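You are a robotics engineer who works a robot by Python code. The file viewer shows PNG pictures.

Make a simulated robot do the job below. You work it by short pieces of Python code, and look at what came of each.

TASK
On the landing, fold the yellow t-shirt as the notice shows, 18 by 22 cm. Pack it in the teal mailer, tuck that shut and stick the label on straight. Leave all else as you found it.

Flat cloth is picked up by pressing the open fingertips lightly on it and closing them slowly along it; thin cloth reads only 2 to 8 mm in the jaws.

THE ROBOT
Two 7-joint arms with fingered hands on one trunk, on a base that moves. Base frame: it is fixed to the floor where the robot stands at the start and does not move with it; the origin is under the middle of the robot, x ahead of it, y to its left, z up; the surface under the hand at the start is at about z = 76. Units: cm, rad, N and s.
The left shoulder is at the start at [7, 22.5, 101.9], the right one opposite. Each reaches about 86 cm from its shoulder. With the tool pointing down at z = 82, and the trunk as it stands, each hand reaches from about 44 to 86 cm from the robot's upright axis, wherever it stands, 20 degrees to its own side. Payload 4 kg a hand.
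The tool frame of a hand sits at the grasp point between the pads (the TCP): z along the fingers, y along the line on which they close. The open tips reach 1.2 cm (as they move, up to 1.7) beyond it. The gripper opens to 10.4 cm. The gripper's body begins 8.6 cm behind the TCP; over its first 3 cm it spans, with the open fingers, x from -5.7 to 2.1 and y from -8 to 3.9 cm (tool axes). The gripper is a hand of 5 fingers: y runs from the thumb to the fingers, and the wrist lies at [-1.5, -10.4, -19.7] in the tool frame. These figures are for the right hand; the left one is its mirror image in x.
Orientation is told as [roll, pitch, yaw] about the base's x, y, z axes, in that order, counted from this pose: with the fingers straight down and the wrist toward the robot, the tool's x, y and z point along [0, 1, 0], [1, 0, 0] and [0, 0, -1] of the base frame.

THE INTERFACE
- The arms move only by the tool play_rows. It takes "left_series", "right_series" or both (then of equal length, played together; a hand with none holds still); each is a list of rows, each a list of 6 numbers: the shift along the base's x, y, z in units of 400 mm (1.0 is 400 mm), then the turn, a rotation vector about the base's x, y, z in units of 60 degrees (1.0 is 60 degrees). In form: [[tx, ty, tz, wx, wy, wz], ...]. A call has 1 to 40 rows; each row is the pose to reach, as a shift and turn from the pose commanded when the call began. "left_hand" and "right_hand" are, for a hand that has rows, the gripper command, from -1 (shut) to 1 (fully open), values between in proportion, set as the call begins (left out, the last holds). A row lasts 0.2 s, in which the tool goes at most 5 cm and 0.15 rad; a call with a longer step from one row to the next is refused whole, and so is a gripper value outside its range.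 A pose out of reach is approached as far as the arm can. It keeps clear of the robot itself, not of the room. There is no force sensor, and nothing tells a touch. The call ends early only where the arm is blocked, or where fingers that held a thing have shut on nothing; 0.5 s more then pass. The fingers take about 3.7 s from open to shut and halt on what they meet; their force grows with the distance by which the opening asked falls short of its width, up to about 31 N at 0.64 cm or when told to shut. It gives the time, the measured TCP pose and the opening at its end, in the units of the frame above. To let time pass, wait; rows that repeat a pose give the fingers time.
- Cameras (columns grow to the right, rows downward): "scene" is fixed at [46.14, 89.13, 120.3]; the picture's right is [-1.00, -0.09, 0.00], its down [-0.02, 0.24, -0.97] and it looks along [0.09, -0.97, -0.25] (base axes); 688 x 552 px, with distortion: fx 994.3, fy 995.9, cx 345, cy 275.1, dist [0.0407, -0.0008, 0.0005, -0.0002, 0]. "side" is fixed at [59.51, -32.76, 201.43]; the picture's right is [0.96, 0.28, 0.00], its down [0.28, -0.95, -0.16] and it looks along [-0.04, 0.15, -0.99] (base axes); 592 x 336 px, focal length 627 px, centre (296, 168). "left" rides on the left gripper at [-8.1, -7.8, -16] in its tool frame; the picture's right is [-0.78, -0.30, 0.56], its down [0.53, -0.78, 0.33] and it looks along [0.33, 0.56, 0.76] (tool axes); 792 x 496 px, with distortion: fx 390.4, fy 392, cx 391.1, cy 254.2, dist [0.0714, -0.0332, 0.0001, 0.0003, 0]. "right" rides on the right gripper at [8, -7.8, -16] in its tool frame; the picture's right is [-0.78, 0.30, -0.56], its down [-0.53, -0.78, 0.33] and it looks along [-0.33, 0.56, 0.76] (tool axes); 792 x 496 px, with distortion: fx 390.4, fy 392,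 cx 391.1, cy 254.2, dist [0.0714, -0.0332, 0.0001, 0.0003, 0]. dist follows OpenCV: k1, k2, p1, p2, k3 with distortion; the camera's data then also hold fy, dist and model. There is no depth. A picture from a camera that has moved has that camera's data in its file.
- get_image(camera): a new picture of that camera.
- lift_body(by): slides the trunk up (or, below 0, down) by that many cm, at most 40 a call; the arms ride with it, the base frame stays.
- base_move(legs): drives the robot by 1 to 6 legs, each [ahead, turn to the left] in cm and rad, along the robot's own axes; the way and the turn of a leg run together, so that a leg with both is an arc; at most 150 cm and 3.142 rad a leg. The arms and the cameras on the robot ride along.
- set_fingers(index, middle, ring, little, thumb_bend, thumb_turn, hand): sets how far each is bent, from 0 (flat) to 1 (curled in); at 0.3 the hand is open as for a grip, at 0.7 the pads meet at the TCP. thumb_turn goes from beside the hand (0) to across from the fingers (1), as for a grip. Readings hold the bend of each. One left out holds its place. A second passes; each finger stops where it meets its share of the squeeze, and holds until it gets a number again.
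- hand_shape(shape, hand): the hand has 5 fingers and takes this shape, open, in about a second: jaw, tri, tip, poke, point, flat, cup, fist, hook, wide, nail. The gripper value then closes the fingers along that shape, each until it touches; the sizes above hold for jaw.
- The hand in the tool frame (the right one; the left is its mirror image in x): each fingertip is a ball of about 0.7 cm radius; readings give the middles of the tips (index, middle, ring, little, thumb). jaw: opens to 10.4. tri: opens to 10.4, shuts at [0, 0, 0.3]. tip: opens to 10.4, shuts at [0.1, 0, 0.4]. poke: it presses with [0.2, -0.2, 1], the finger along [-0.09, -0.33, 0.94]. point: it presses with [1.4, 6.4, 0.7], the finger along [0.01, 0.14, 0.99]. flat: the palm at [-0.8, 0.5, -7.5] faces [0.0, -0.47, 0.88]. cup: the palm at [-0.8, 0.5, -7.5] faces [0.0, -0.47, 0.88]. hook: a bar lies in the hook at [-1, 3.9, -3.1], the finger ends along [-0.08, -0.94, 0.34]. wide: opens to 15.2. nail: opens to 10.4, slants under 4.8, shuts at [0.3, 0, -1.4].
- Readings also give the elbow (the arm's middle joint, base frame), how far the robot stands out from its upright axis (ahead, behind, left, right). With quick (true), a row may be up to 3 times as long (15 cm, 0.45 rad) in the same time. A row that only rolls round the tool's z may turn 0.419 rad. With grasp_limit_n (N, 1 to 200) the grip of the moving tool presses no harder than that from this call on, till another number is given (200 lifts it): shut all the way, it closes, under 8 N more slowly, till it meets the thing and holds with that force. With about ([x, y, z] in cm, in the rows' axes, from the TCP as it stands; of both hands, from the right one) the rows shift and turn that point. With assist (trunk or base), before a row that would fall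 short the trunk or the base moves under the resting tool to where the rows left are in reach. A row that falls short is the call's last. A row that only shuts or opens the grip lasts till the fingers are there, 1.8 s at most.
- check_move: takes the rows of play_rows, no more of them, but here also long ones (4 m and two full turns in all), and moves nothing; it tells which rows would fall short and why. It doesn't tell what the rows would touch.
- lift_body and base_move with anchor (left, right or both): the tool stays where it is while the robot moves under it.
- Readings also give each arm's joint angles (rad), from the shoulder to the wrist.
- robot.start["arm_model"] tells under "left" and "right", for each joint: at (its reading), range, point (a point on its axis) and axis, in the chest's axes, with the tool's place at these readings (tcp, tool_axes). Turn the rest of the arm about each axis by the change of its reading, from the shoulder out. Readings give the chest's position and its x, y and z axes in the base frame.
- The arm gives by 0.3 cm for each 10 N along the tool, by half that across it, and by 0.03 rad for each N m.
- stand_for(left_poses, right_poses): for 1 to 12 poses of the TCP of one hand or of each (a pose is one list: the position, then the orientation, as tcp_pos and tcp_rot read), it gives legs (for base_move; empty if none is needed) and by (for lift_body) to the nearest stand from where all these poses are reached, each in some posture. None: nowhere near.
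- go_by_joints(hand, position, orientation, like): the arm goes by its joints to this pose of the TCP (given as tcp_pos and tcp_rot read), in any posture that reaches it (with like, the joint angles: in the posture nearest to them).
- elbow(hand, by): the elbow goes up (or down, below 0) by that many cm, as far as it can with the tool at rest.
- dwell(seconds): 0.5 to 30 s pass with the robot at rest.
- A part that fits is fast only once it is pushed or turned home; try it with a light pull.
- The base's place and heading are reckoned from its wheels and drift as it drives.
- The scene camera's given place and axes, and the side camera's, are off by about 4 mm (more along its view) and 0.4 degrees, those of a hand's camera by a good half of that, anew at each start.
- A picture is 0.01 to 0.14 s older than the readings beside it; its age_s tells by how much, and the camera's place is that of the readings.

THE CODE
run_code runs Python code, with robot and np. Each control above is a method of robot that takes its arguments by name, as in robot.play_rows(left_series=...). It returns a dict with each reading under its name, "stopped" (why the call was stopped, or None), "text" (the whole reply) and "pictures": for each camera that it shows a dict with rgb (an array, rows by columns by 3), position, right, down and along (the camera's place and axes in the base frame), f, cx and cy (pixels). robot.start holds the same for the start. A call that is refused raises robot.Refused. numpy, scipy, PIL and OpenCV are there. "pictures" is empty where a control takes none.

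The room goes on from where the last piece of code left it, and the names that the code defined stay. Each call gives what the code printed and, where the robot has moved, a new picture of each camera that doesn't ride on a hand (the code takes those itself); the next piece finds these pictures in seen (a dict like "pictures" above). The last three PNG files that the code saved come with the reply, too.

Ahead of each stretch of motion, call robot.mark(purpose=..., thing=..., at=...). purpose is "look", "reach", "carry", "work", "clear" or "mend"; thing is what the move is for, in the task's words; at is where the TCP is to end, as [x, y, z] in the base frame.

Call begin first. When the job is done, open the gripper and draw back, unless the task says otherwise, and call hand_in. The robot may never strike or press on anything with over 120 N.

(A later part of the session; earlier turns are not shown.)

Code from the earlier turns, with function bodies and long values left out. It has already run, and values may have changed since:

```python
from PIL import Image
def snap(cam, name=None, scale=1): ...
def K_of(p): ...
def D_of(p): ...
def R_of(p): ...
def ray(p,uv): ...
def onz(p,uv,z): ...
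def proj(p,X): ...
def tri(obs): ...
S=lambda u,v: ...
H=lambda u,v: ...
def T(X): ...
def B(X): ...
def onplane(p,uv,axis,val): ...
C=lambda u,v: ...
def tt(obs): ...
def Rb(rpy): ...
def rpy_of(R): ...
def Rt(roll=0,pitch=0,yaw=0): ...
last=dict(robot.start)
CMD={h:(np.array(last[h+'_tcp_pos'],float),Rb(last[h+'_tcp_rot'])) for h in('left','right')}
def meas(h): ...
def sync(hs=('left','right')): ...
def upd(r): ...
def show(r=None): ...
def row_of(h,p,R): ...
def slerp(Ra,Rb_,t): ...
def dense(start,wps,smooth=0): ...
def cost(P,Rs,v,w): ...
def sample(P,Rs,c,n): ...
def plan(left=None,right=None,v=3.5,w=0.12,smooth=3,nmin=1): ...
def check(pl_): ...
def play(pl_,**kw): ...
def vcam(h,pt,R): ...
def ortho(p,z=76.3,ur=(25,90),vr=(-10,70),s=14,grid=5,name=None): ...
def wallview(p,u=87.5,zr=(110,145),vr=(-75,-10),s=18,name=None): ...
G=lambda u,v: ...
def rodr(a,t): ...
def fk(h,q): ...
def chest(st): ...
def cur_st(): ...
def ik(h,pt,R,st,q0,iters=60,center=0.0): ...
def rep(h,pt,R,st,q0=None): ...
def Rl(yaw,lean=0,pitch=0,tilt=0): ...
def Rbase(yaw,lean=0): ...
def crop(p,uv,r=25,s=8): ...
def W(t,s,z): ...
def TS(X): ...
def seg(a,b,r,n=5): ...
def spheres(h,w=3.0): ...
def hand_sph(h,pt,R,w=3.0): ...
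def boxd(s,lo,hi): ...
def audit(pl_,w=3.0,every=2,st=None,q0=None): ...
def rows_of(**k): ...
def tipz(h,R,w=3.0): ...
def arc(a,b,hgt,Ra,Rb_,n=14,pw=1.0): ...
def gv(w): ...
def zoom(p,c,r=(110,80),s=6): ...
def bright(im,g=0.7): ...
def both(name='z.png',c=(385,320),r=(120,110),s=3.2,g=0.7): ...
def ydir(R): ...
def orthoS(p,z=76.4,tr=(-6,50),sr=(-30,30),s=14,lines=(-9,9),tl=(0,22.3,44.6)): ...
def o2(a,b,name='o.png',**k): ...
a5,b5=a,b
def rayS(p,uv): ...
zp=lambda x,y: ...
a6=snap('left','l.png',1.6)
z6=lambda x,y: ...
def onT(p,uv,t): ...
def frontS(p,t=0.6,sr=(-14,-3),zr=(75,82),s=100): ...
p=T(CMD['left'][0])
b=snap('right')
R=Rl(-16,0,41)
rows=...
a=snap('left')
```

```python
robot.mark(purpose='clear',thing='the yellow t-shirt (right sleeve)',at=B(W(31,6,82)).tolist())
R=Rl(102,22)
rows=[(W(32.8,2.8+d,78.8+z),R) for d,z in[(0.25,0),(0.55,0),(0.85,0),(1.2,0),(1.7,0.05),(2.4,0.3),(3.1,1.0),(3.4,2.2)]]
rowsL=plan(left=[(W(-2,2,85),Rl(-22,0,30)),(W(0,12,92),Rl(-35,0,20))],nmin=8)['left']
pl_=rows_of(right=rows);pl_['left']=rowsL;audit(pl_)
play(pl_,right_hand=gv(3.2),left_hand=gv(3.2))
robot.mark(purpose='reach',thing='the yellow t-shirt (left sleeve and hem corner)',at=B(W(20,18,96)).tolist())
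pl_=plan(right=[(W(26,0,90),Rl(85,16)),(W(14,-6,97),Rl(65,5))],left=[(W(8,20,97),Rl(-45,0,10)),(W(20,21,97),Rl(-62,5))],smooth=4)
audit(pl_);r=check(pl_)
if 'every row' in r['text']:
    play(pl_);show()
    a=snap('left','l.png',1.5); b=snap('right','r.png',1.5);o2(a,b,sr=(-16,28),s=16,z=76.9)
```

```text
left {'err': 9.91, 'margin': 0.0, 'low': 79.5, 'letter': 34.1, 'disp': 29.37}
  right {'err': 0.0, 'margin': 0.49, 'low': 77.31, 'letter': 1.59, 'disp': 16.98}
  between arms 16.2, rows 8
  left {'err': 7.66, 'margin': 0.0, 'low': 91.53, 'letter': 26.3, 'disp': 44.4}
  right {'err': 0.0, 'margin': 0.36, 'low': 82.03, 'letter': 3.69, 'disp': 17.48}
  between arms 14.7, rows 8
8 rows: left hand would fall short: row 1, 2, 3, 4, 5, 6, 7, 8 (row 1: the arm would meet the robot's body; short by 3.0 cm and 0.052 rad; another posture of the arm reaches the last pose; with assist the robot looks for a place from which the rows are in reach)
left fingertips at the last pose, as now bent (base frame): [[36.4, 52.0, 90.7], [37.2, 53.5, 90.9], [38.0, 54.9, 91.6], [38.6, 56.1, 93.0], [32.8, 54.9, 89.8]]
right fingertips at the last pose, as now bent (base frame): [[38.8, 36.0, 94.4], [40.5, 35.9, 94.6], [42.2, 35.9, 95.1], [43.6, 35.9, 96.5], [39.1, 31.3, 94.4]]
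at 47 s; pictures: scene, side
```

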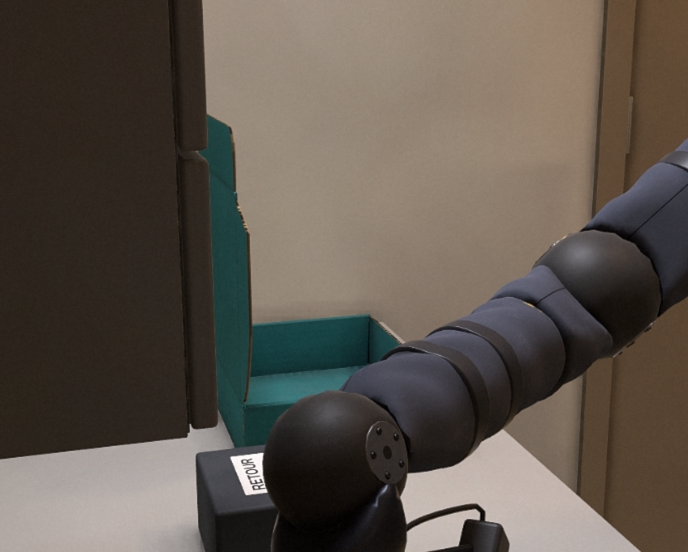

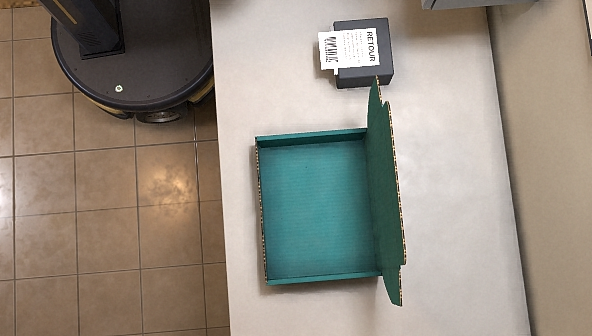

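```python
show();print(last['text'][:600])
a=snap('left','l.png',1.5); b=snap('right','r.png',1.5);o2(a,b,sr=(-16,28),s=16,z=76.9)
```

```text
stopped: None clock 46.5 base [-6.85, 23.08, 0.443] chest z 119.88
  left T [32.27 27.36 85.65] rpy [  0.3 -29.4 -23.3] err [-1.07 -9.25 -6.35] w 3.1 elbow [18.86 66.99 96.4 ] q [ 0.52  0.68 -1.77  2.44 -0.73 -1.37  1.36]
  right T [66.62 30.9  78.8 ] rpy [-21.5   4.6 101.3] err [ 0.16 -2.19 -2.2 ] w 3.29 elbow [ 37.72   2.55 100.6 ] q [ 0.91  0.09 -0.9   0.92  1.13 -1.02 -1.35]
clock: 46.5
left_tcp_pos: [20.32, 37.11, 85.65]
left_tcp_rot: [0.005, -0.513, -0.04]
left_gripper_width: 3.1
left_shape: jaw
left_bend: [0.58, 0.58, 0.58, 0.58, 0.58, 1.0]
left_fingertips: [[-0.58, 2.28, 0.33], [1.15, 2.38, 0.41], [2.78, 2.33, -0.01], [4.28, 2.66, -1.29], [-0.01, -2.45, 0.3]]
left_joint angles: [0.524, 0.677, -1.772, 2.435, -0.73, -1.367, 1.36]
left_elbow: [-6.4, 69.3, 96.4]
left hand out of reach, approached as far as the arm can: row 4 (row 4: the arm would meet the robot's body; short by 1.0 cm and 0.017 rad)
right_tcp_pos: [51.12, 52.72, 78.8]
right_tcp_rot: [-0.375, 0.08,
at 47 s; pictures: l.png, r.png, o.png
```

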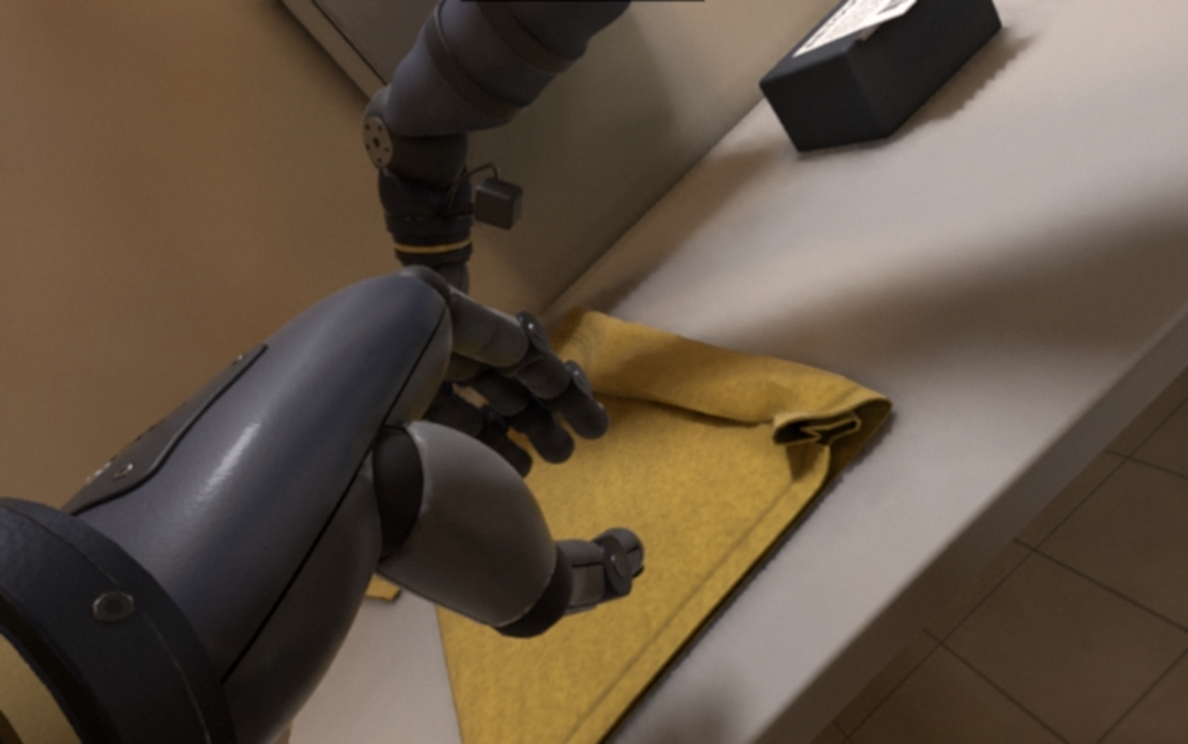

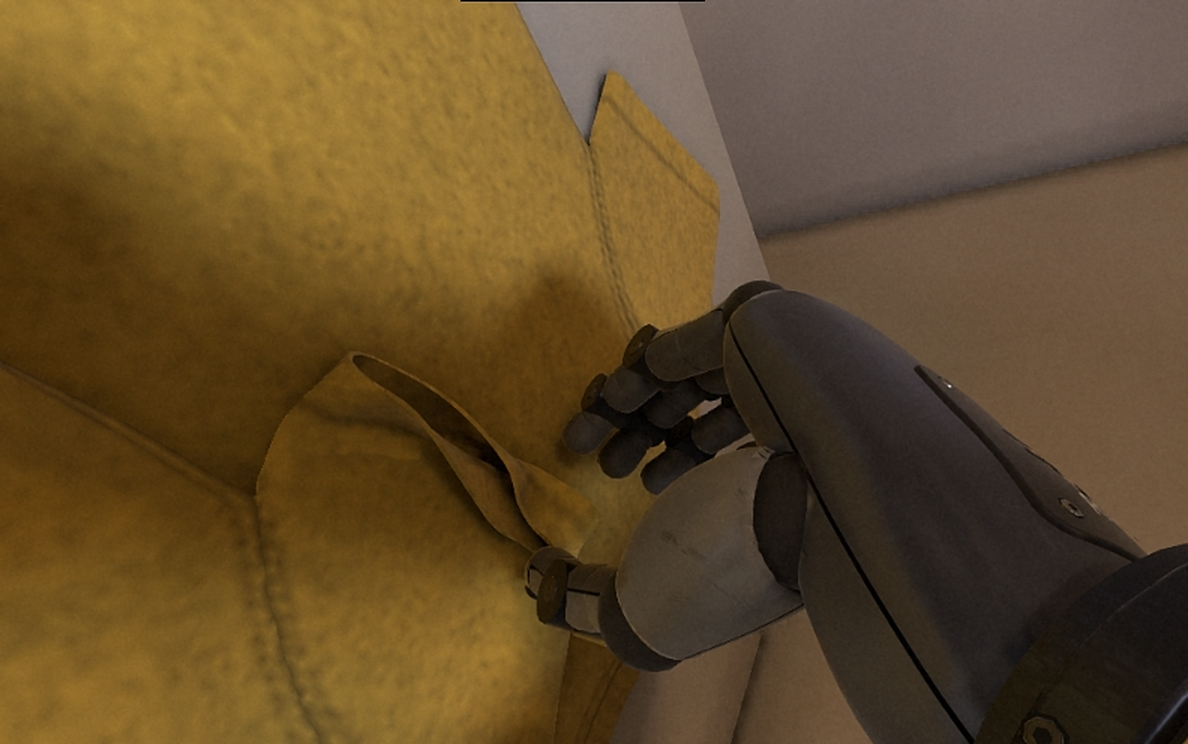

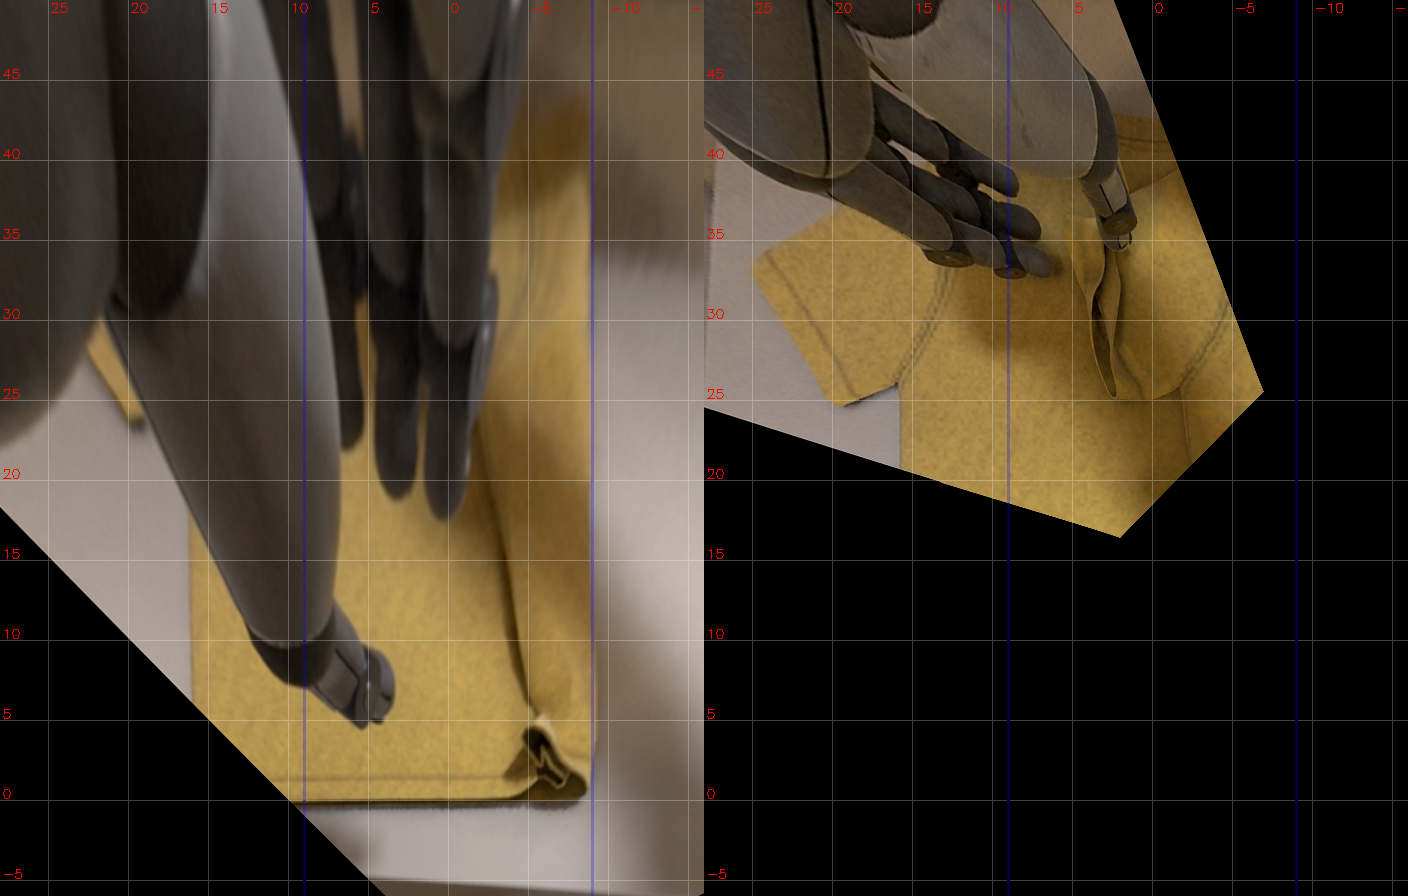

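```python
def play(pl_,chk=True,**kw):
    if chk:
        n=len(next(iter(pl_.values())));idx=list(range(n)) if n<=40 else [int(round(x)) for x in np.linspace(0,n-1,40)]
        r=robot.check_move(**{h+'_series':[row_of(h,*s[i]) for i in idx] for h,s in pl_.items()})
        if 'every row' not in r['text']: raise RuntimeError(r['text'])
    n=len(next(iter(pl_.values())));i=0
    while i<n:
        j=min(n,i+40)
        r=upd(robot.play_rows(**{h+'_series':[row_of(h,*x) for x in s[i:j]] for h,s in pl_.items()},**kw))
        if r['stopped'] or 'out of reach' in r['text']:
            print('STOPPED/SHORT',r['stopped'],[l for l in r['text'].split('\n') if 'reach' in l or 'block' in l or 'back' in l]);sync(pl_.keys());return r
        for h,s in pl_.items(): CMD[h]=s[j-1]
        i=j
    return r
sync()
R=Rl(102,22)
rr=[(W(32.6,4.0+d,78.8+z),R) for d,z in[(1.0,0),(2.2,0),(3.4,0.1),(4.3,0.8),(4.6,2.5)]]
pr2_=plan(right=rr+[(W(26,3,89),Rl(88,16)),(W(14,-5,96),Rl(68,5))],v=2.6,smooth=1.5)
n=len(pr2_['right'])
pl2_=plan(left=[(W(7,7,89),Rl(-35,0,22)),(W(16,18,95),Rl(-52,5,5)),(W(22,22,96),Rl(-62,8))],smooth=4,nmin=n)
pl_={**pr2_,**pl2_};print(n,len(pl_['left']));audit(pl_)
robot.mark(purpose='reach',thing='the yellow t-shirt (left sleeve and hem corner)',at=B(W(22,22,96)).tolist())
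play(pl_);show()
a=snap('left','l.png',1.5); b=snap('right','r.png',1.5);o2(a,b,sr=(-16,28),s=16,z=76.9)
```

```text
13 13
  left {'err': 0.0, 'margin': 0.05, 'low': 84.45, 'letter': 25.59, 'disp': 34.66}
  right {'err': 0.0, 'margin': 0.39, 'low': 77.38, 'letter': 3.22, 'disp': 17.63}
  between arms 6.9, rows 13
Traceback (most recent call last):
  File "code34", line 24, in <module>
    play(pl_);show()
    ~~~~^^^^^
  File "code34", line 6, in play
    if 'every row' not in r['text']: raise RuntimeError(r['text'])
                                     ^^^^^^^^^^^^^^^^^^^^^^^^^^^^^
RuntimeError: left hand would fall short: row 1, 2, 3, 4, 5, 6, 7, 8, 9, 10, 11, 12, 13 (row 1: the arm would meet the robot's body; short by 2.5 cm and 0.052 rad; another posture of the arm reaches the last pose; with assist the robot looks for a place from which the rows are in reach)
left fingertips at the last pose, as now bent (base frame): [[35.1, 62.5, 95.7], [36.3, 63.8, 95.9], [37.4, 65.0, 96.5], [38.4, 65.9, 97.9], [32.0, 66.1, 95.6]]
right fingertips at the last pose, as now bent (base frame): [[37.3, 38.9, 95.6], [39.0, 38.9, 95.8], [40.7, 38.9, 96.3], [42.1, 39.0, 97.7], [37.8, 34.2, 95.6]]
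at 47 s; pictures: scene, side
```

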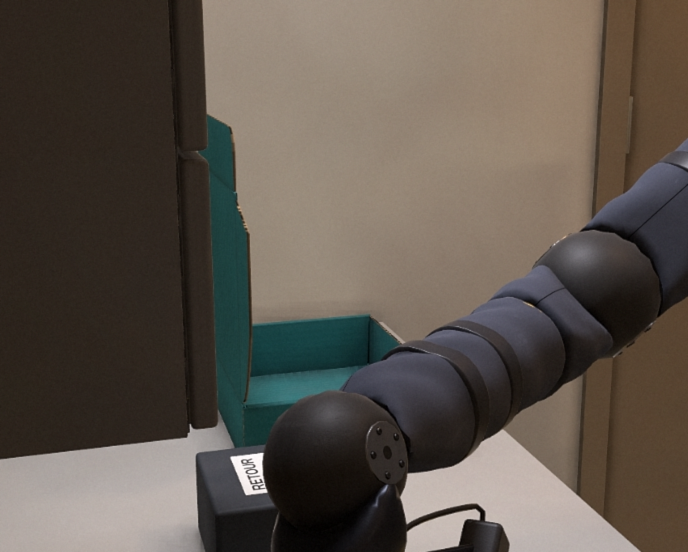

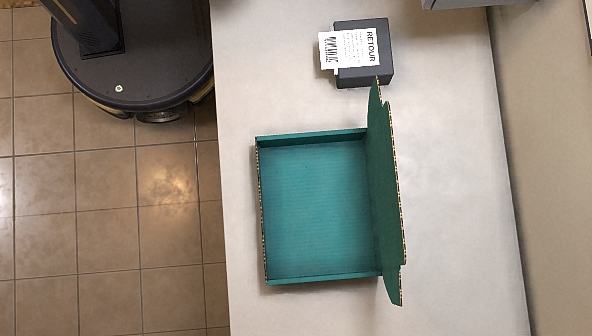

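```python
pl2_=plan(left=[(W(8,2,84.5),Rl(-26,0,29)),(W(16,14,90),Rl(-45,3,15)),(W(22,22,96),Rl(-62,8))],smooth=3,nmin=n)
r=check(pl2_)
p,R=pl2_['left'][-1];print(p+np.array(last['left_fingertips'])@R.T)
pl_={**pr2_,**pl2_};print(n,len(pl_['left']));audit(pl_)
```

```text
13 rows: every row is in reach
left fingertips at the last pose, as now bent (base frame): [[35.1, 62.5, 95.7], [36.3, 63.8, 95.9], [37.4, 65.0, 96.5], [38.4, 65.9, 97.9], [32.0, 66.1, 95.6]]
[[35.11 62.56 95.75]
 [36.32 63.8  95.89]
 [37.28 65.03 96.5 ]
 [38.34 65.88 97.98]
 [31.93 66.1  95.54]]
13 13
  left {'err': 0.0, 'margin': 0.12, 'low': 82.7, 'letter': 23.9, 'disp': 31.24}
  right {'err': 0.0, 'margin': 0.39, 'low': 77.38, 'letter': 3.22, 'disp': 17.63}
  between arms 5.3, rows 13
at 47 s; pictures: scene, side
```

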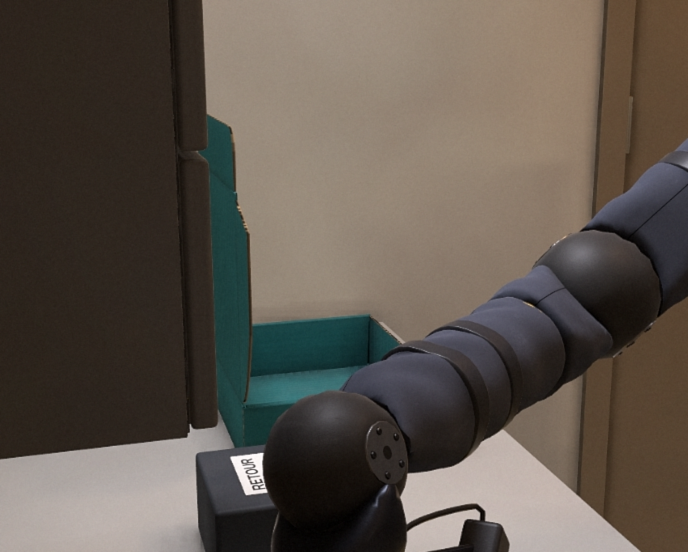

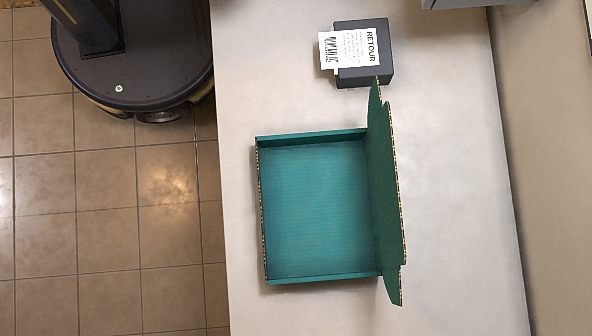

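```python
robot.mark(purpose='reach',thing='the yellow t-shirt (left sleeve and hem corner)',at=B(W(22,22,96)).tolist())
play(pl_,chk=False);show()
a=snap('left','l.png',1.5); b=snap('right','r.png',1.5);o2(a,b,sr=(-16,28),s=16,z=76.9)
```

```text
stopped: None clock 50.7 base [-6.85, 23.08, 0.443] chest z 119.84
  left T [54.59 48.08 95.94] rpy [  6.8  -3.5 -62.2] err [-0.01 -0.02 -0.06] w 3.1 elbow [ 24.21  74.79 124.9 ] q [ 1.88  0.98 -2.13  1.8   2.   -0.57 -0.66]
  right T [48.46 20.63 96.01] rpy [-4.9 -2.1 68. ] err [-0.01  0.01  0.01] w 3.32 elbow [ 31.83 -13.07  99.1 ] q [ 0.7   0.56 -0.68  2.13  1.   -1.47 -0.07]
at 51 s; pictures: scene, side, l.png, r.png, o.png
```

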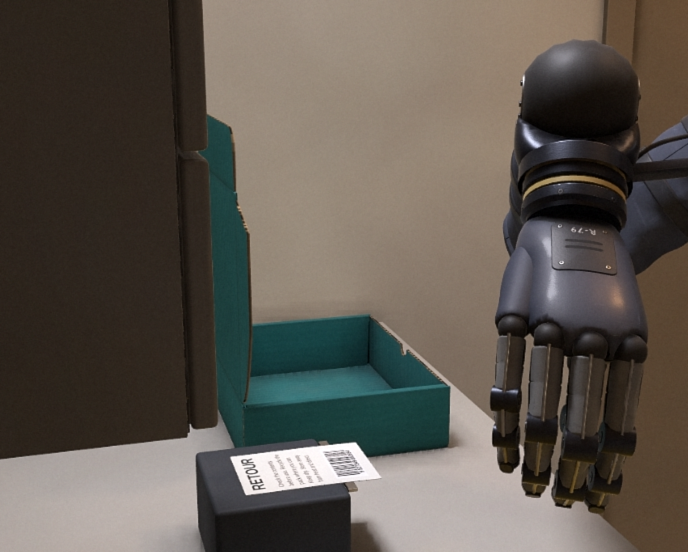

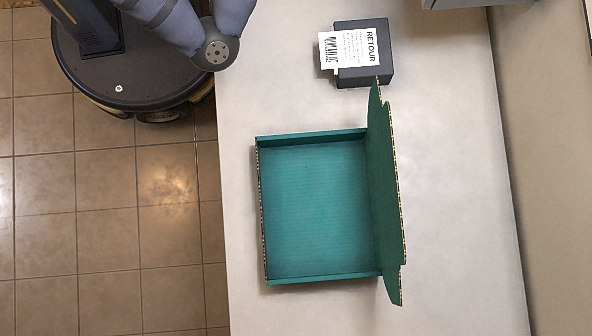

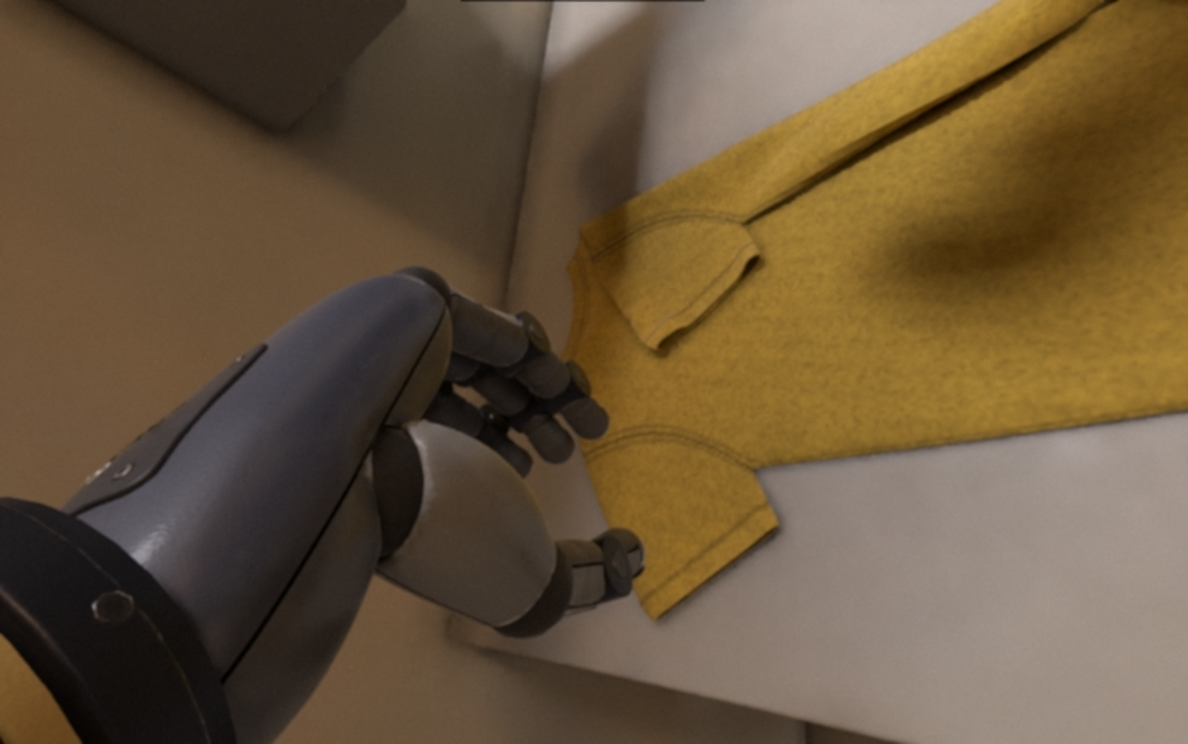

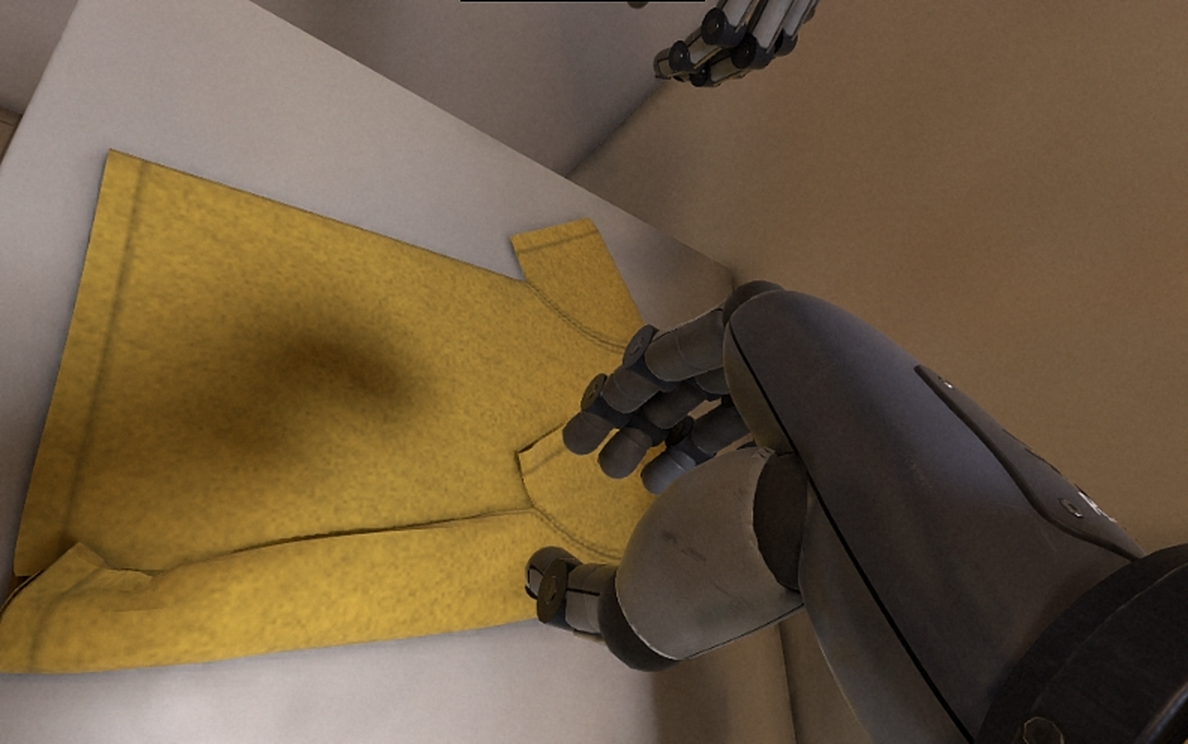

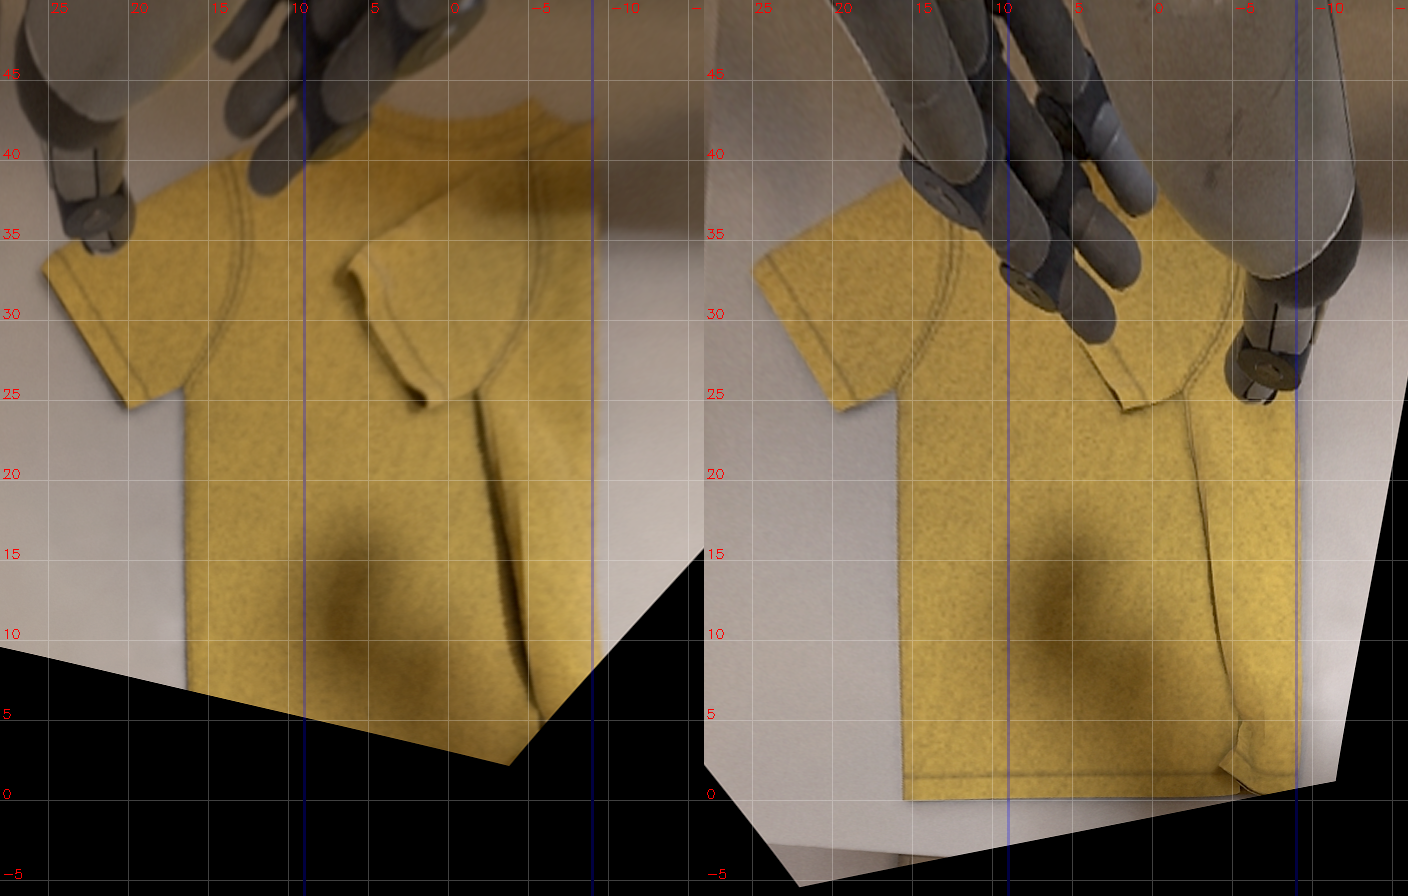

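```python
a7,b7=a,b
print('hemL',TS(onplane(b,[H(109,149),H(300,209),H(524,281)],2,76.2)),'cuff',TS(onplane(a,[H(657,620),H(780,526),H(757,468),H(1187,411)],2,76.2)))
from scipy.optimize import brentq
def level(h,yaw,lean=0,tilt=0,d=0.14,w=3.2):
    f=lambda p:(lambda t:t[4,2]-min(t[0,2],t[1,2])-d)(tipz(h,Rl(yaw,lean,p,tilt),w))
    return Rl(yaw,lean,brentq(f,-30,30),tilt)
def zgrip(h,R,w=3.2,press=0.25):
    return 77.08-tipz(h,R,w)[4,2]-press
RgL=level('left',-68,16);RgR=level('right',94,0)
gL=W(32.6,22.2,zgrip('left',RgL));gR=W(2.3,13.0,zgrip('right',RgR))
print(gL,gR);print('left tips',TS(gL+tipz('left',RgL,3.2)),'right tips',TS(gR+tipz('right',RgR,3.2)))
pl_=plan(left=[(gL+[-2,0,7],RgL),(gL+[0,0,2.0],RgL)],right=[(W(5,7,86),Rl(86,0)),(gR+[0,0,4],RgR),(gR+[0,0,2.0],RgR)],smooth=4,v=3.2)
audit(pl_)
robot.mark(purpose='reach',thing='the yellow t-shirt (left sleeve and hem corner)',at=B(gL).tolist())
play(pl_);show()
a,b=both(r=(150,130),s=2.6);o2(a,b,sr=(0,30),tr=(-6,40),s=20,z=76.2)
```

```text
hemL [[-0.04 16.03]
 [ 9.17 16.26]
 [26.01 16.51]] cuff [[33.5  25.44]
 [24.69 19.96]
 [25.9  16.34]
 [ 6.87 16.16]]
[65.16 49.03 77.17] [35.57 37.77 77.1 ]
left tips [[32.87 19.82]
 [34.42 20.35]
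 [35.79 20.83]
 [37.02 21.07]
 [31.94 24.43]] right tips [[ 1.68 15.33]
 [ 3.38 15.33]
 [ 4.98 15.33]
 [ 6.58 15.55]
 [ 2.3  10.67]]
  left {'err': 0.0, 'margin': 0.64, 'low': 77.96, 'letter': 25.86, 'disp': 47.96}
  right {'err': 0.0, 'margin': 0.39, 'low': 77.96, 'letter': 15.99, 'disp': 17.26}
  between arms 12.7, rows 9
stopped: None clock 53.6 base [-6.85, 23.08, 0.443] chest z 119.93
  left T [65.22 49.07 79.2 ] rpy [ 14.6  -0.9 -67.4] err [0.05 0.04 0.03] w 3.1 elbow [ 32.21  67.44 113.1 ] q [ 1.34  0.66 -1.88  1.15  2.17 -0.5  -1.26]
  right T [35.55 37.78 79.08] rpy [-0.1  0.5 93.9] err [-0.02  0.01 -0.02] w 3.32 elbow [28.9  -1.45 92.4 ] q [ 0.55  0.2  -1.14  1.81  0.8  -1.23 -0.33]
at 54 s; pictures: scene, side, z.png, o.png
```

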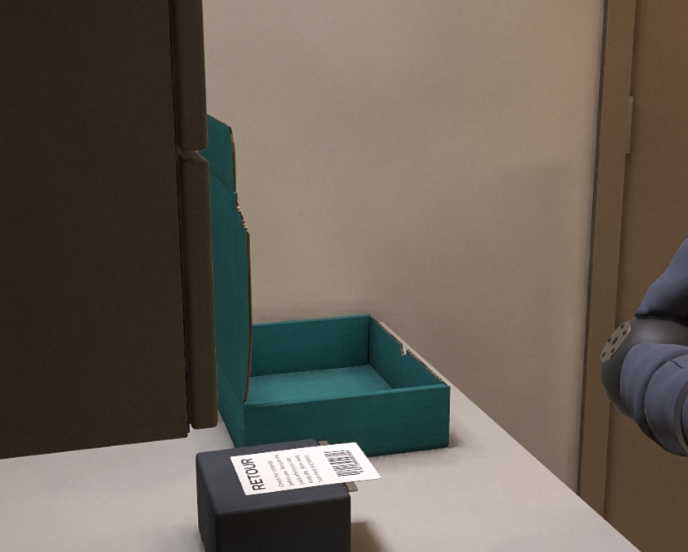

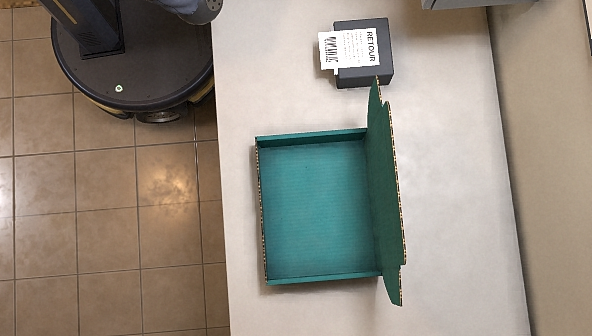

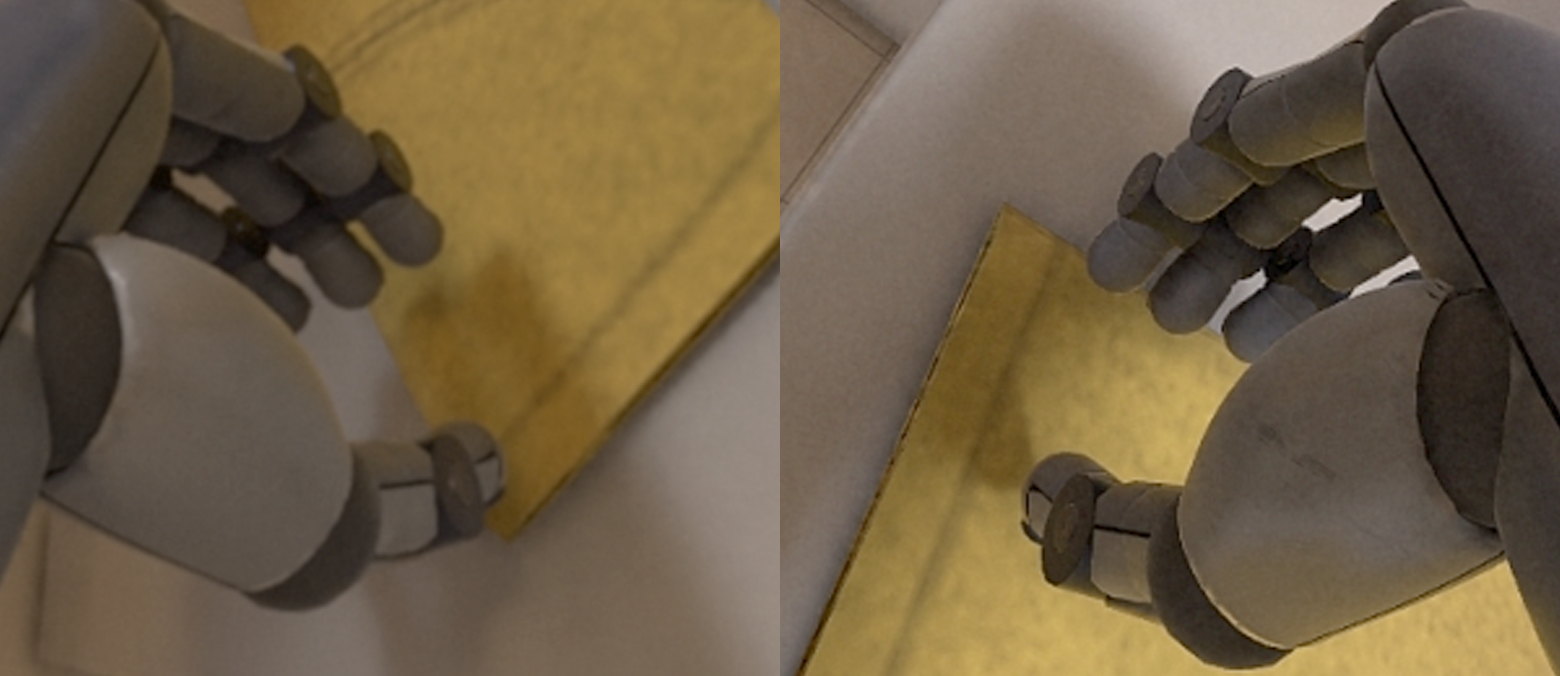

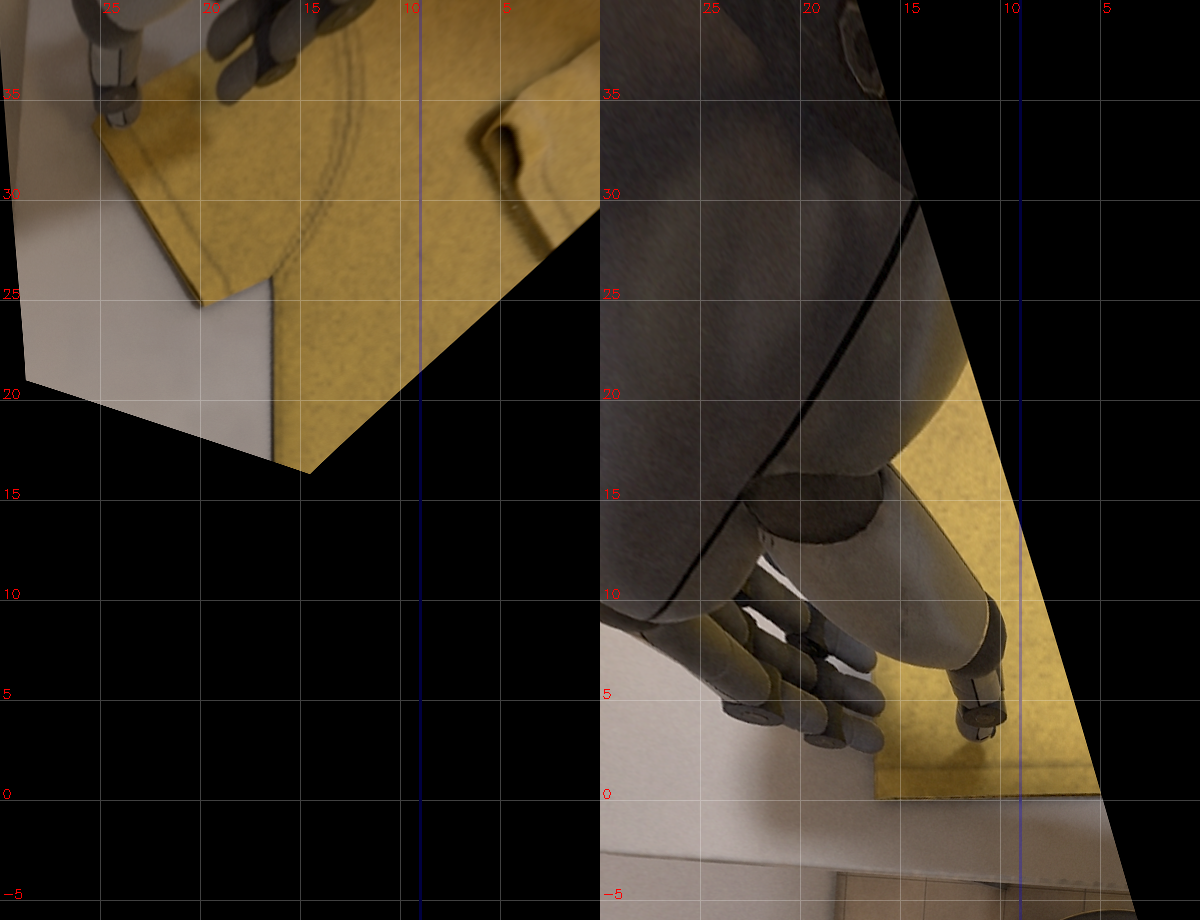

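```python
gL=W(32.8,21.8,77.15);gR=W(2.3,13.25,77.05)
play(plan(right=[(gR,RgR)],left=[(gL,RgL)],v=0.7),chk=False);show()
for h in('left','right'):print(last[h+'_fingertips'])
robot.mark(purpose='work',thing='the yellow t-shirt (pinch the left side)',at=B(gL).tolist())
def closing(h,g,R,sign,w0,w1,hold=1,dz=0.0,frac=0.9):
    n=int(np.ceil((w0-w1)/0.56));fr=[min(1,(i+1)*0.56/(w0-w1)) for i in range(n)]+[1]*hold
    return [(g+sign*ydir(R)*(w0-w1)/2*frac*f+[0,0,dz],R) for f in fr]
play(rows_of(left=closing('left',gL,RgL,+1,3.2,1.3,0),right=closing('right',gR,RgR,-1,3.2,1.3,0)),chk=False,left_hand=gv(1.3),right_hand=gv(1.3),grasp_limit_n=12);show()
for h in('left','right'):print(last[h+'_fingertips'])
a,b=both(r=(110,100),s=3.5)
```

```text
stopped: None clock 54.7 base [-6.85, 23.08, 0.443] chest z 119.96
  left T [65.47 48.63 77.39] rpy [ 14.7  -1.  -67.4] err [ 0.08 -0.02  0.24] w 3.1 elbow [ 32.48  66.48 111.5 ] q [ 1.28  0.62 -1.84  1.09  2.18 -0.5  -1.3 ]
  right T [35.5  38.04 77.36] rpy [-0.3  0.3 93.9] err [-0.05  0.02  0.31] w 3.32 elbow [28.4  -1.37 92.1 ] q [ 0.53  0.2  -1.15  1.77  0.79 -1.18 -0.36]
[[-0.67, 2.2, 0.27], [1.15, 2.38, 0.41], [2.78, 2.33, -0.01], [4.27, 2.48, -1.23], [-0.01, -2.45, 0.3]]
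[[0.55, 2.29, 0.42], [-1.08, 2.22, 0.43], [-2.79, 2.37, 0.02], [-4.3, 2.56, -1.27], [0.0, -2.31, 0.39]]
stopped: None clock 56.0 base [-6.85, 23.08, 0.443] chest z 119.93
  left T [65.8  47.88 77.33] rpy [ 14.8  -1.2 -67.3] err [0.08 0.02 0.18] w 1.27 elbow [ 32.75  66.05 111.4 ] q [ 1.28  0.6  -1.84  1.08  2.17 -0.49 -1.29]
  right T [35.58 37.25 77.26] rpy [-0.2  0.3 93.8] err [-0.02  0.08  0.21] w 1.33 elbow [28.2  -2.15 92.1 ] q [ 0.52  0.22 -1.15  1.78  0.79 -1.18 -0.37]
[[-0.55, 0.9, 0.28], [1.1, 1.07, 0.16], [2.77, 0.75, -0.02], [4.28, 0.99, -1.18], [-0.13, -0.6, 0.04]]
[[0.55, 1.02, 0.3], [-1.09, 1.14, 0.31], [-2.79, 0.98, -0.08], [-4.36, 1.2, -1.25], [0.07, -0.62, -0.01]]
at 56 s; pictures: scene, side, z.png
```

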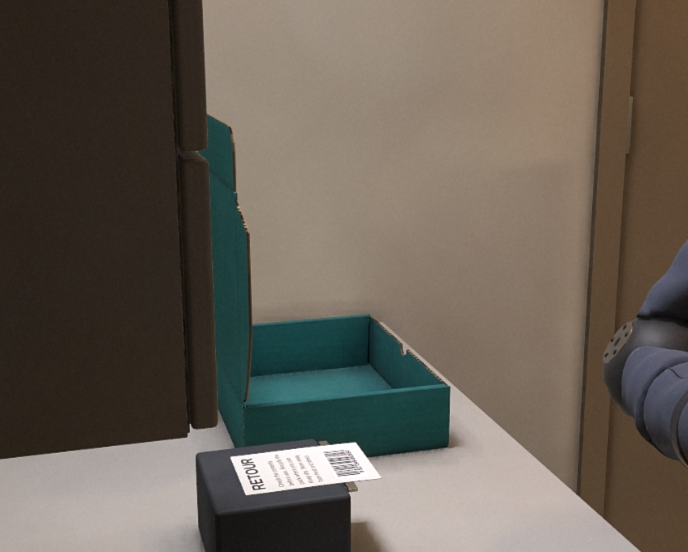

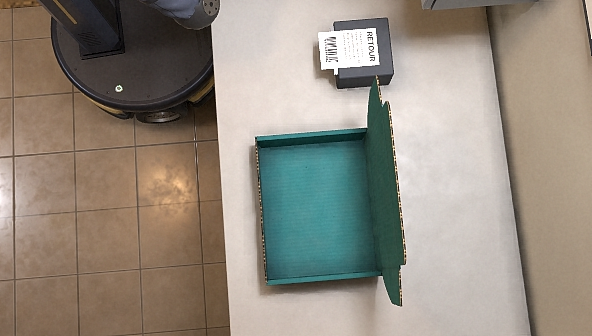

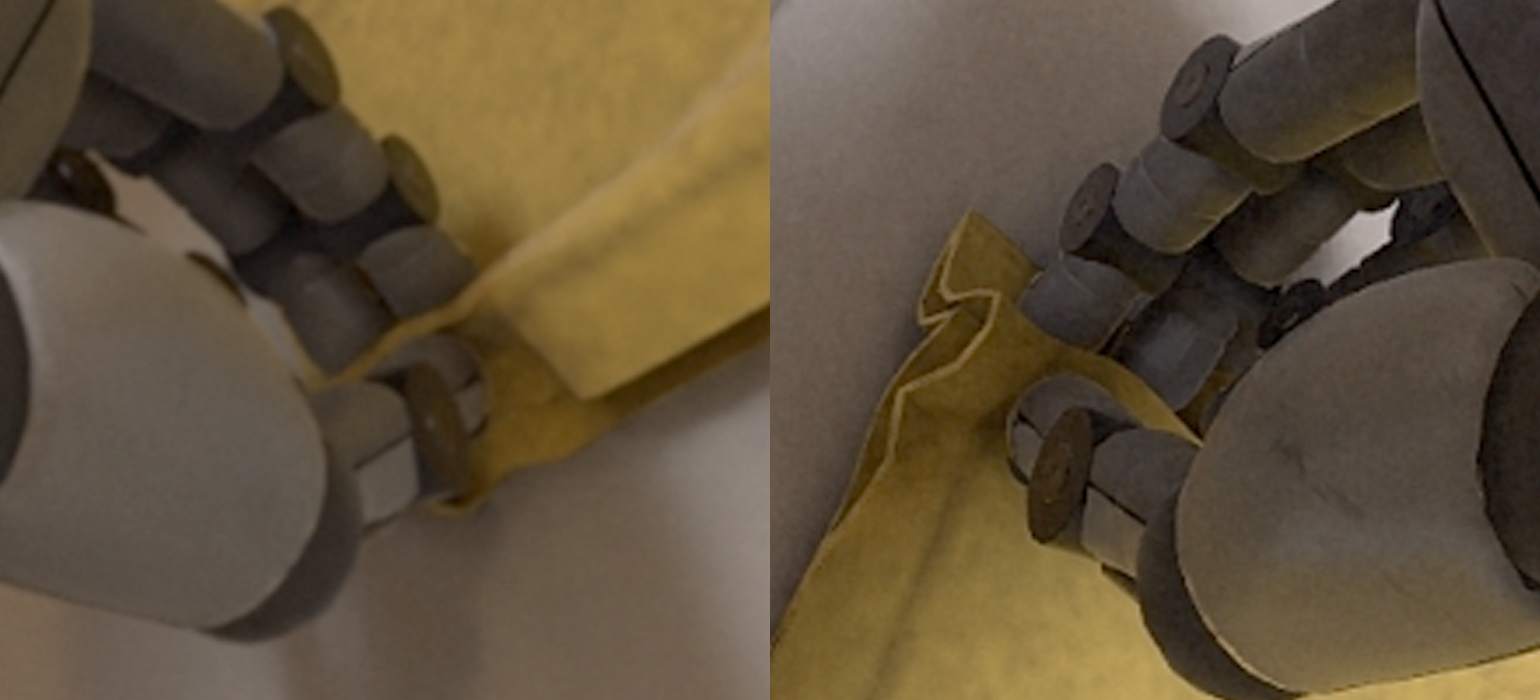

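```python
pL=T(CMD['left'][0]);pR=T(CMD['right'][0])
play(rows_of(left=[(pL+[0,0,0.05],RgL)]*3,right=[(pR+[0,0,0.05],RgR)]*3),chk=False,left_hand=-1,right_hand=-1,grasp_limit_n=12);show()
for h in('left','right'):print(last[h+'_fingertips'])
aL=T(CMD['left'][0]);aR=T(CMD['right'][0]);print(TS(aL),TS(aR))
bL=W(33.0,-2.6,79.2);bR=W(2.3,4.6,78.6)
AL=arc(aL,bL,9.0,RgL,Rl(-92,22),n=16);AR=arc(aR,bR,2.8,RgR,Rl(94,0,0,12),n=16)
audit(rows_of(right=AR,left=AL),w=0.3);check(rows_of(right=AR,left=AL))
robot.mark(purpose='work',thing='the yellow t-shirt (fold the left side in)',at=B(bL).tolist())
play(rows_of(right=AR[:5],left=AL[:5]));show()
for h in('left','right'):print(last[h+'_fingertips'])
a,b=both(r=(150,130),s=2.6)
```

```text
stopped: None clock 57.6 base [-6.85, 23.08, 0.443] chest z 119.94
  left T [65.87 47.84 77.45] rpy [ 14.8  -1.3 -67.3] err [ 0.15 -0.01  0.25] w 0.47 elbow [ 32.84  66.02 111.4 ] q [ 1.28  0.6  -1.84  1.08  2.17 -0.49 -1.29]
  right T [35.54 37.23 77.32] rpy [-0.2  0.2 93.8] err [-0.07  0.06  0.22] w 0.71 elbow [28.2  -2.15 92.1 ] q [ 0.52  0.22 -1.15  1.79  0.79 -1.18 -0.37]
[[-0.72, 0.81, 0.4], [1.12, 0.66, 0.37], [2.79, 0.34, -0.02], [4.27, 0.62, -1.24], [0.01, -0.52, 0.12]]
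[[0.6, 1.03, 0.45], [-1.13, 0.92, 0.25], [-2.79, 0.66, 0.02], [-4.24, 0.78, -1.31], [0.0, -0.55, 0.09]]
[33.07 20.99] [ 2.3 12.4]
  left {'err': 0.0, 'margin': 0.54, 'low': 77.79, 'letter': 7.17, 'disp': 24.16}
  right {'err': 0.0, 'margin': 0.53, 'low': 76.58, 'letter': 25.81, 'disp': 18.79}
  between arms 10.1, rows 16
16 rows: every row is in reach
left fingertips at the last pose, as now bent (base frame): [[53.9, 45.9, 78.6], [55.4, 46.5, 79.3], [56.7, 47.3, 80.2], [57.6, 47.3, 81.9], [53.9, 47.4, 79.1]]
right fingertips at the last pose, as now bent (base frame): [[22.2, 41.1, 78.4], [23.8, 41.7, 78.5], [25.5, 42.1, 78.8], [26.8, 42.6, 80.1], [23.4, 39.8, 78.4]]
stopped: None clock 59.3 base [-6.85, 23.08, 0.443] chest z 119.89
  left T [66.25 41.55 85.28] rpy [ 16.5  -1.  -73.9] err [ 0.12 -0.02  0.06] w 0.34 elbow [ 34.63  65.11 116.9 ] q [ 1.49  0.56 -1.94  1.25  2.1  -0.51 -1.11]
  right T [35.75 35.08 79.86] rpy [-0.2 -2.9 93.9] err [-0.01 -0.01  0.03] w 0.43 elbow [28.08 -4.99 92.5 ] q [ 0.52  0.31 -1.09  1.9   0.86 -1.18 -0.38]
[[-0.72, 0.81, 0.4], [1.12, 0.66, 0.37], [2.77, 0.24, -0.09], [4.24, 0.48, -1.24], [-0.02, -0.53, 0.18]]
[[0.61, 0.91, 0.45], [-1.11, 0.81, 0.34], [-2.84, 0.41, 0.12], [-4.12, 0.59, -1.31], [-0.02, -0.4, 0.17]]
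at 59 s; pictures: scene, side, z.png
```

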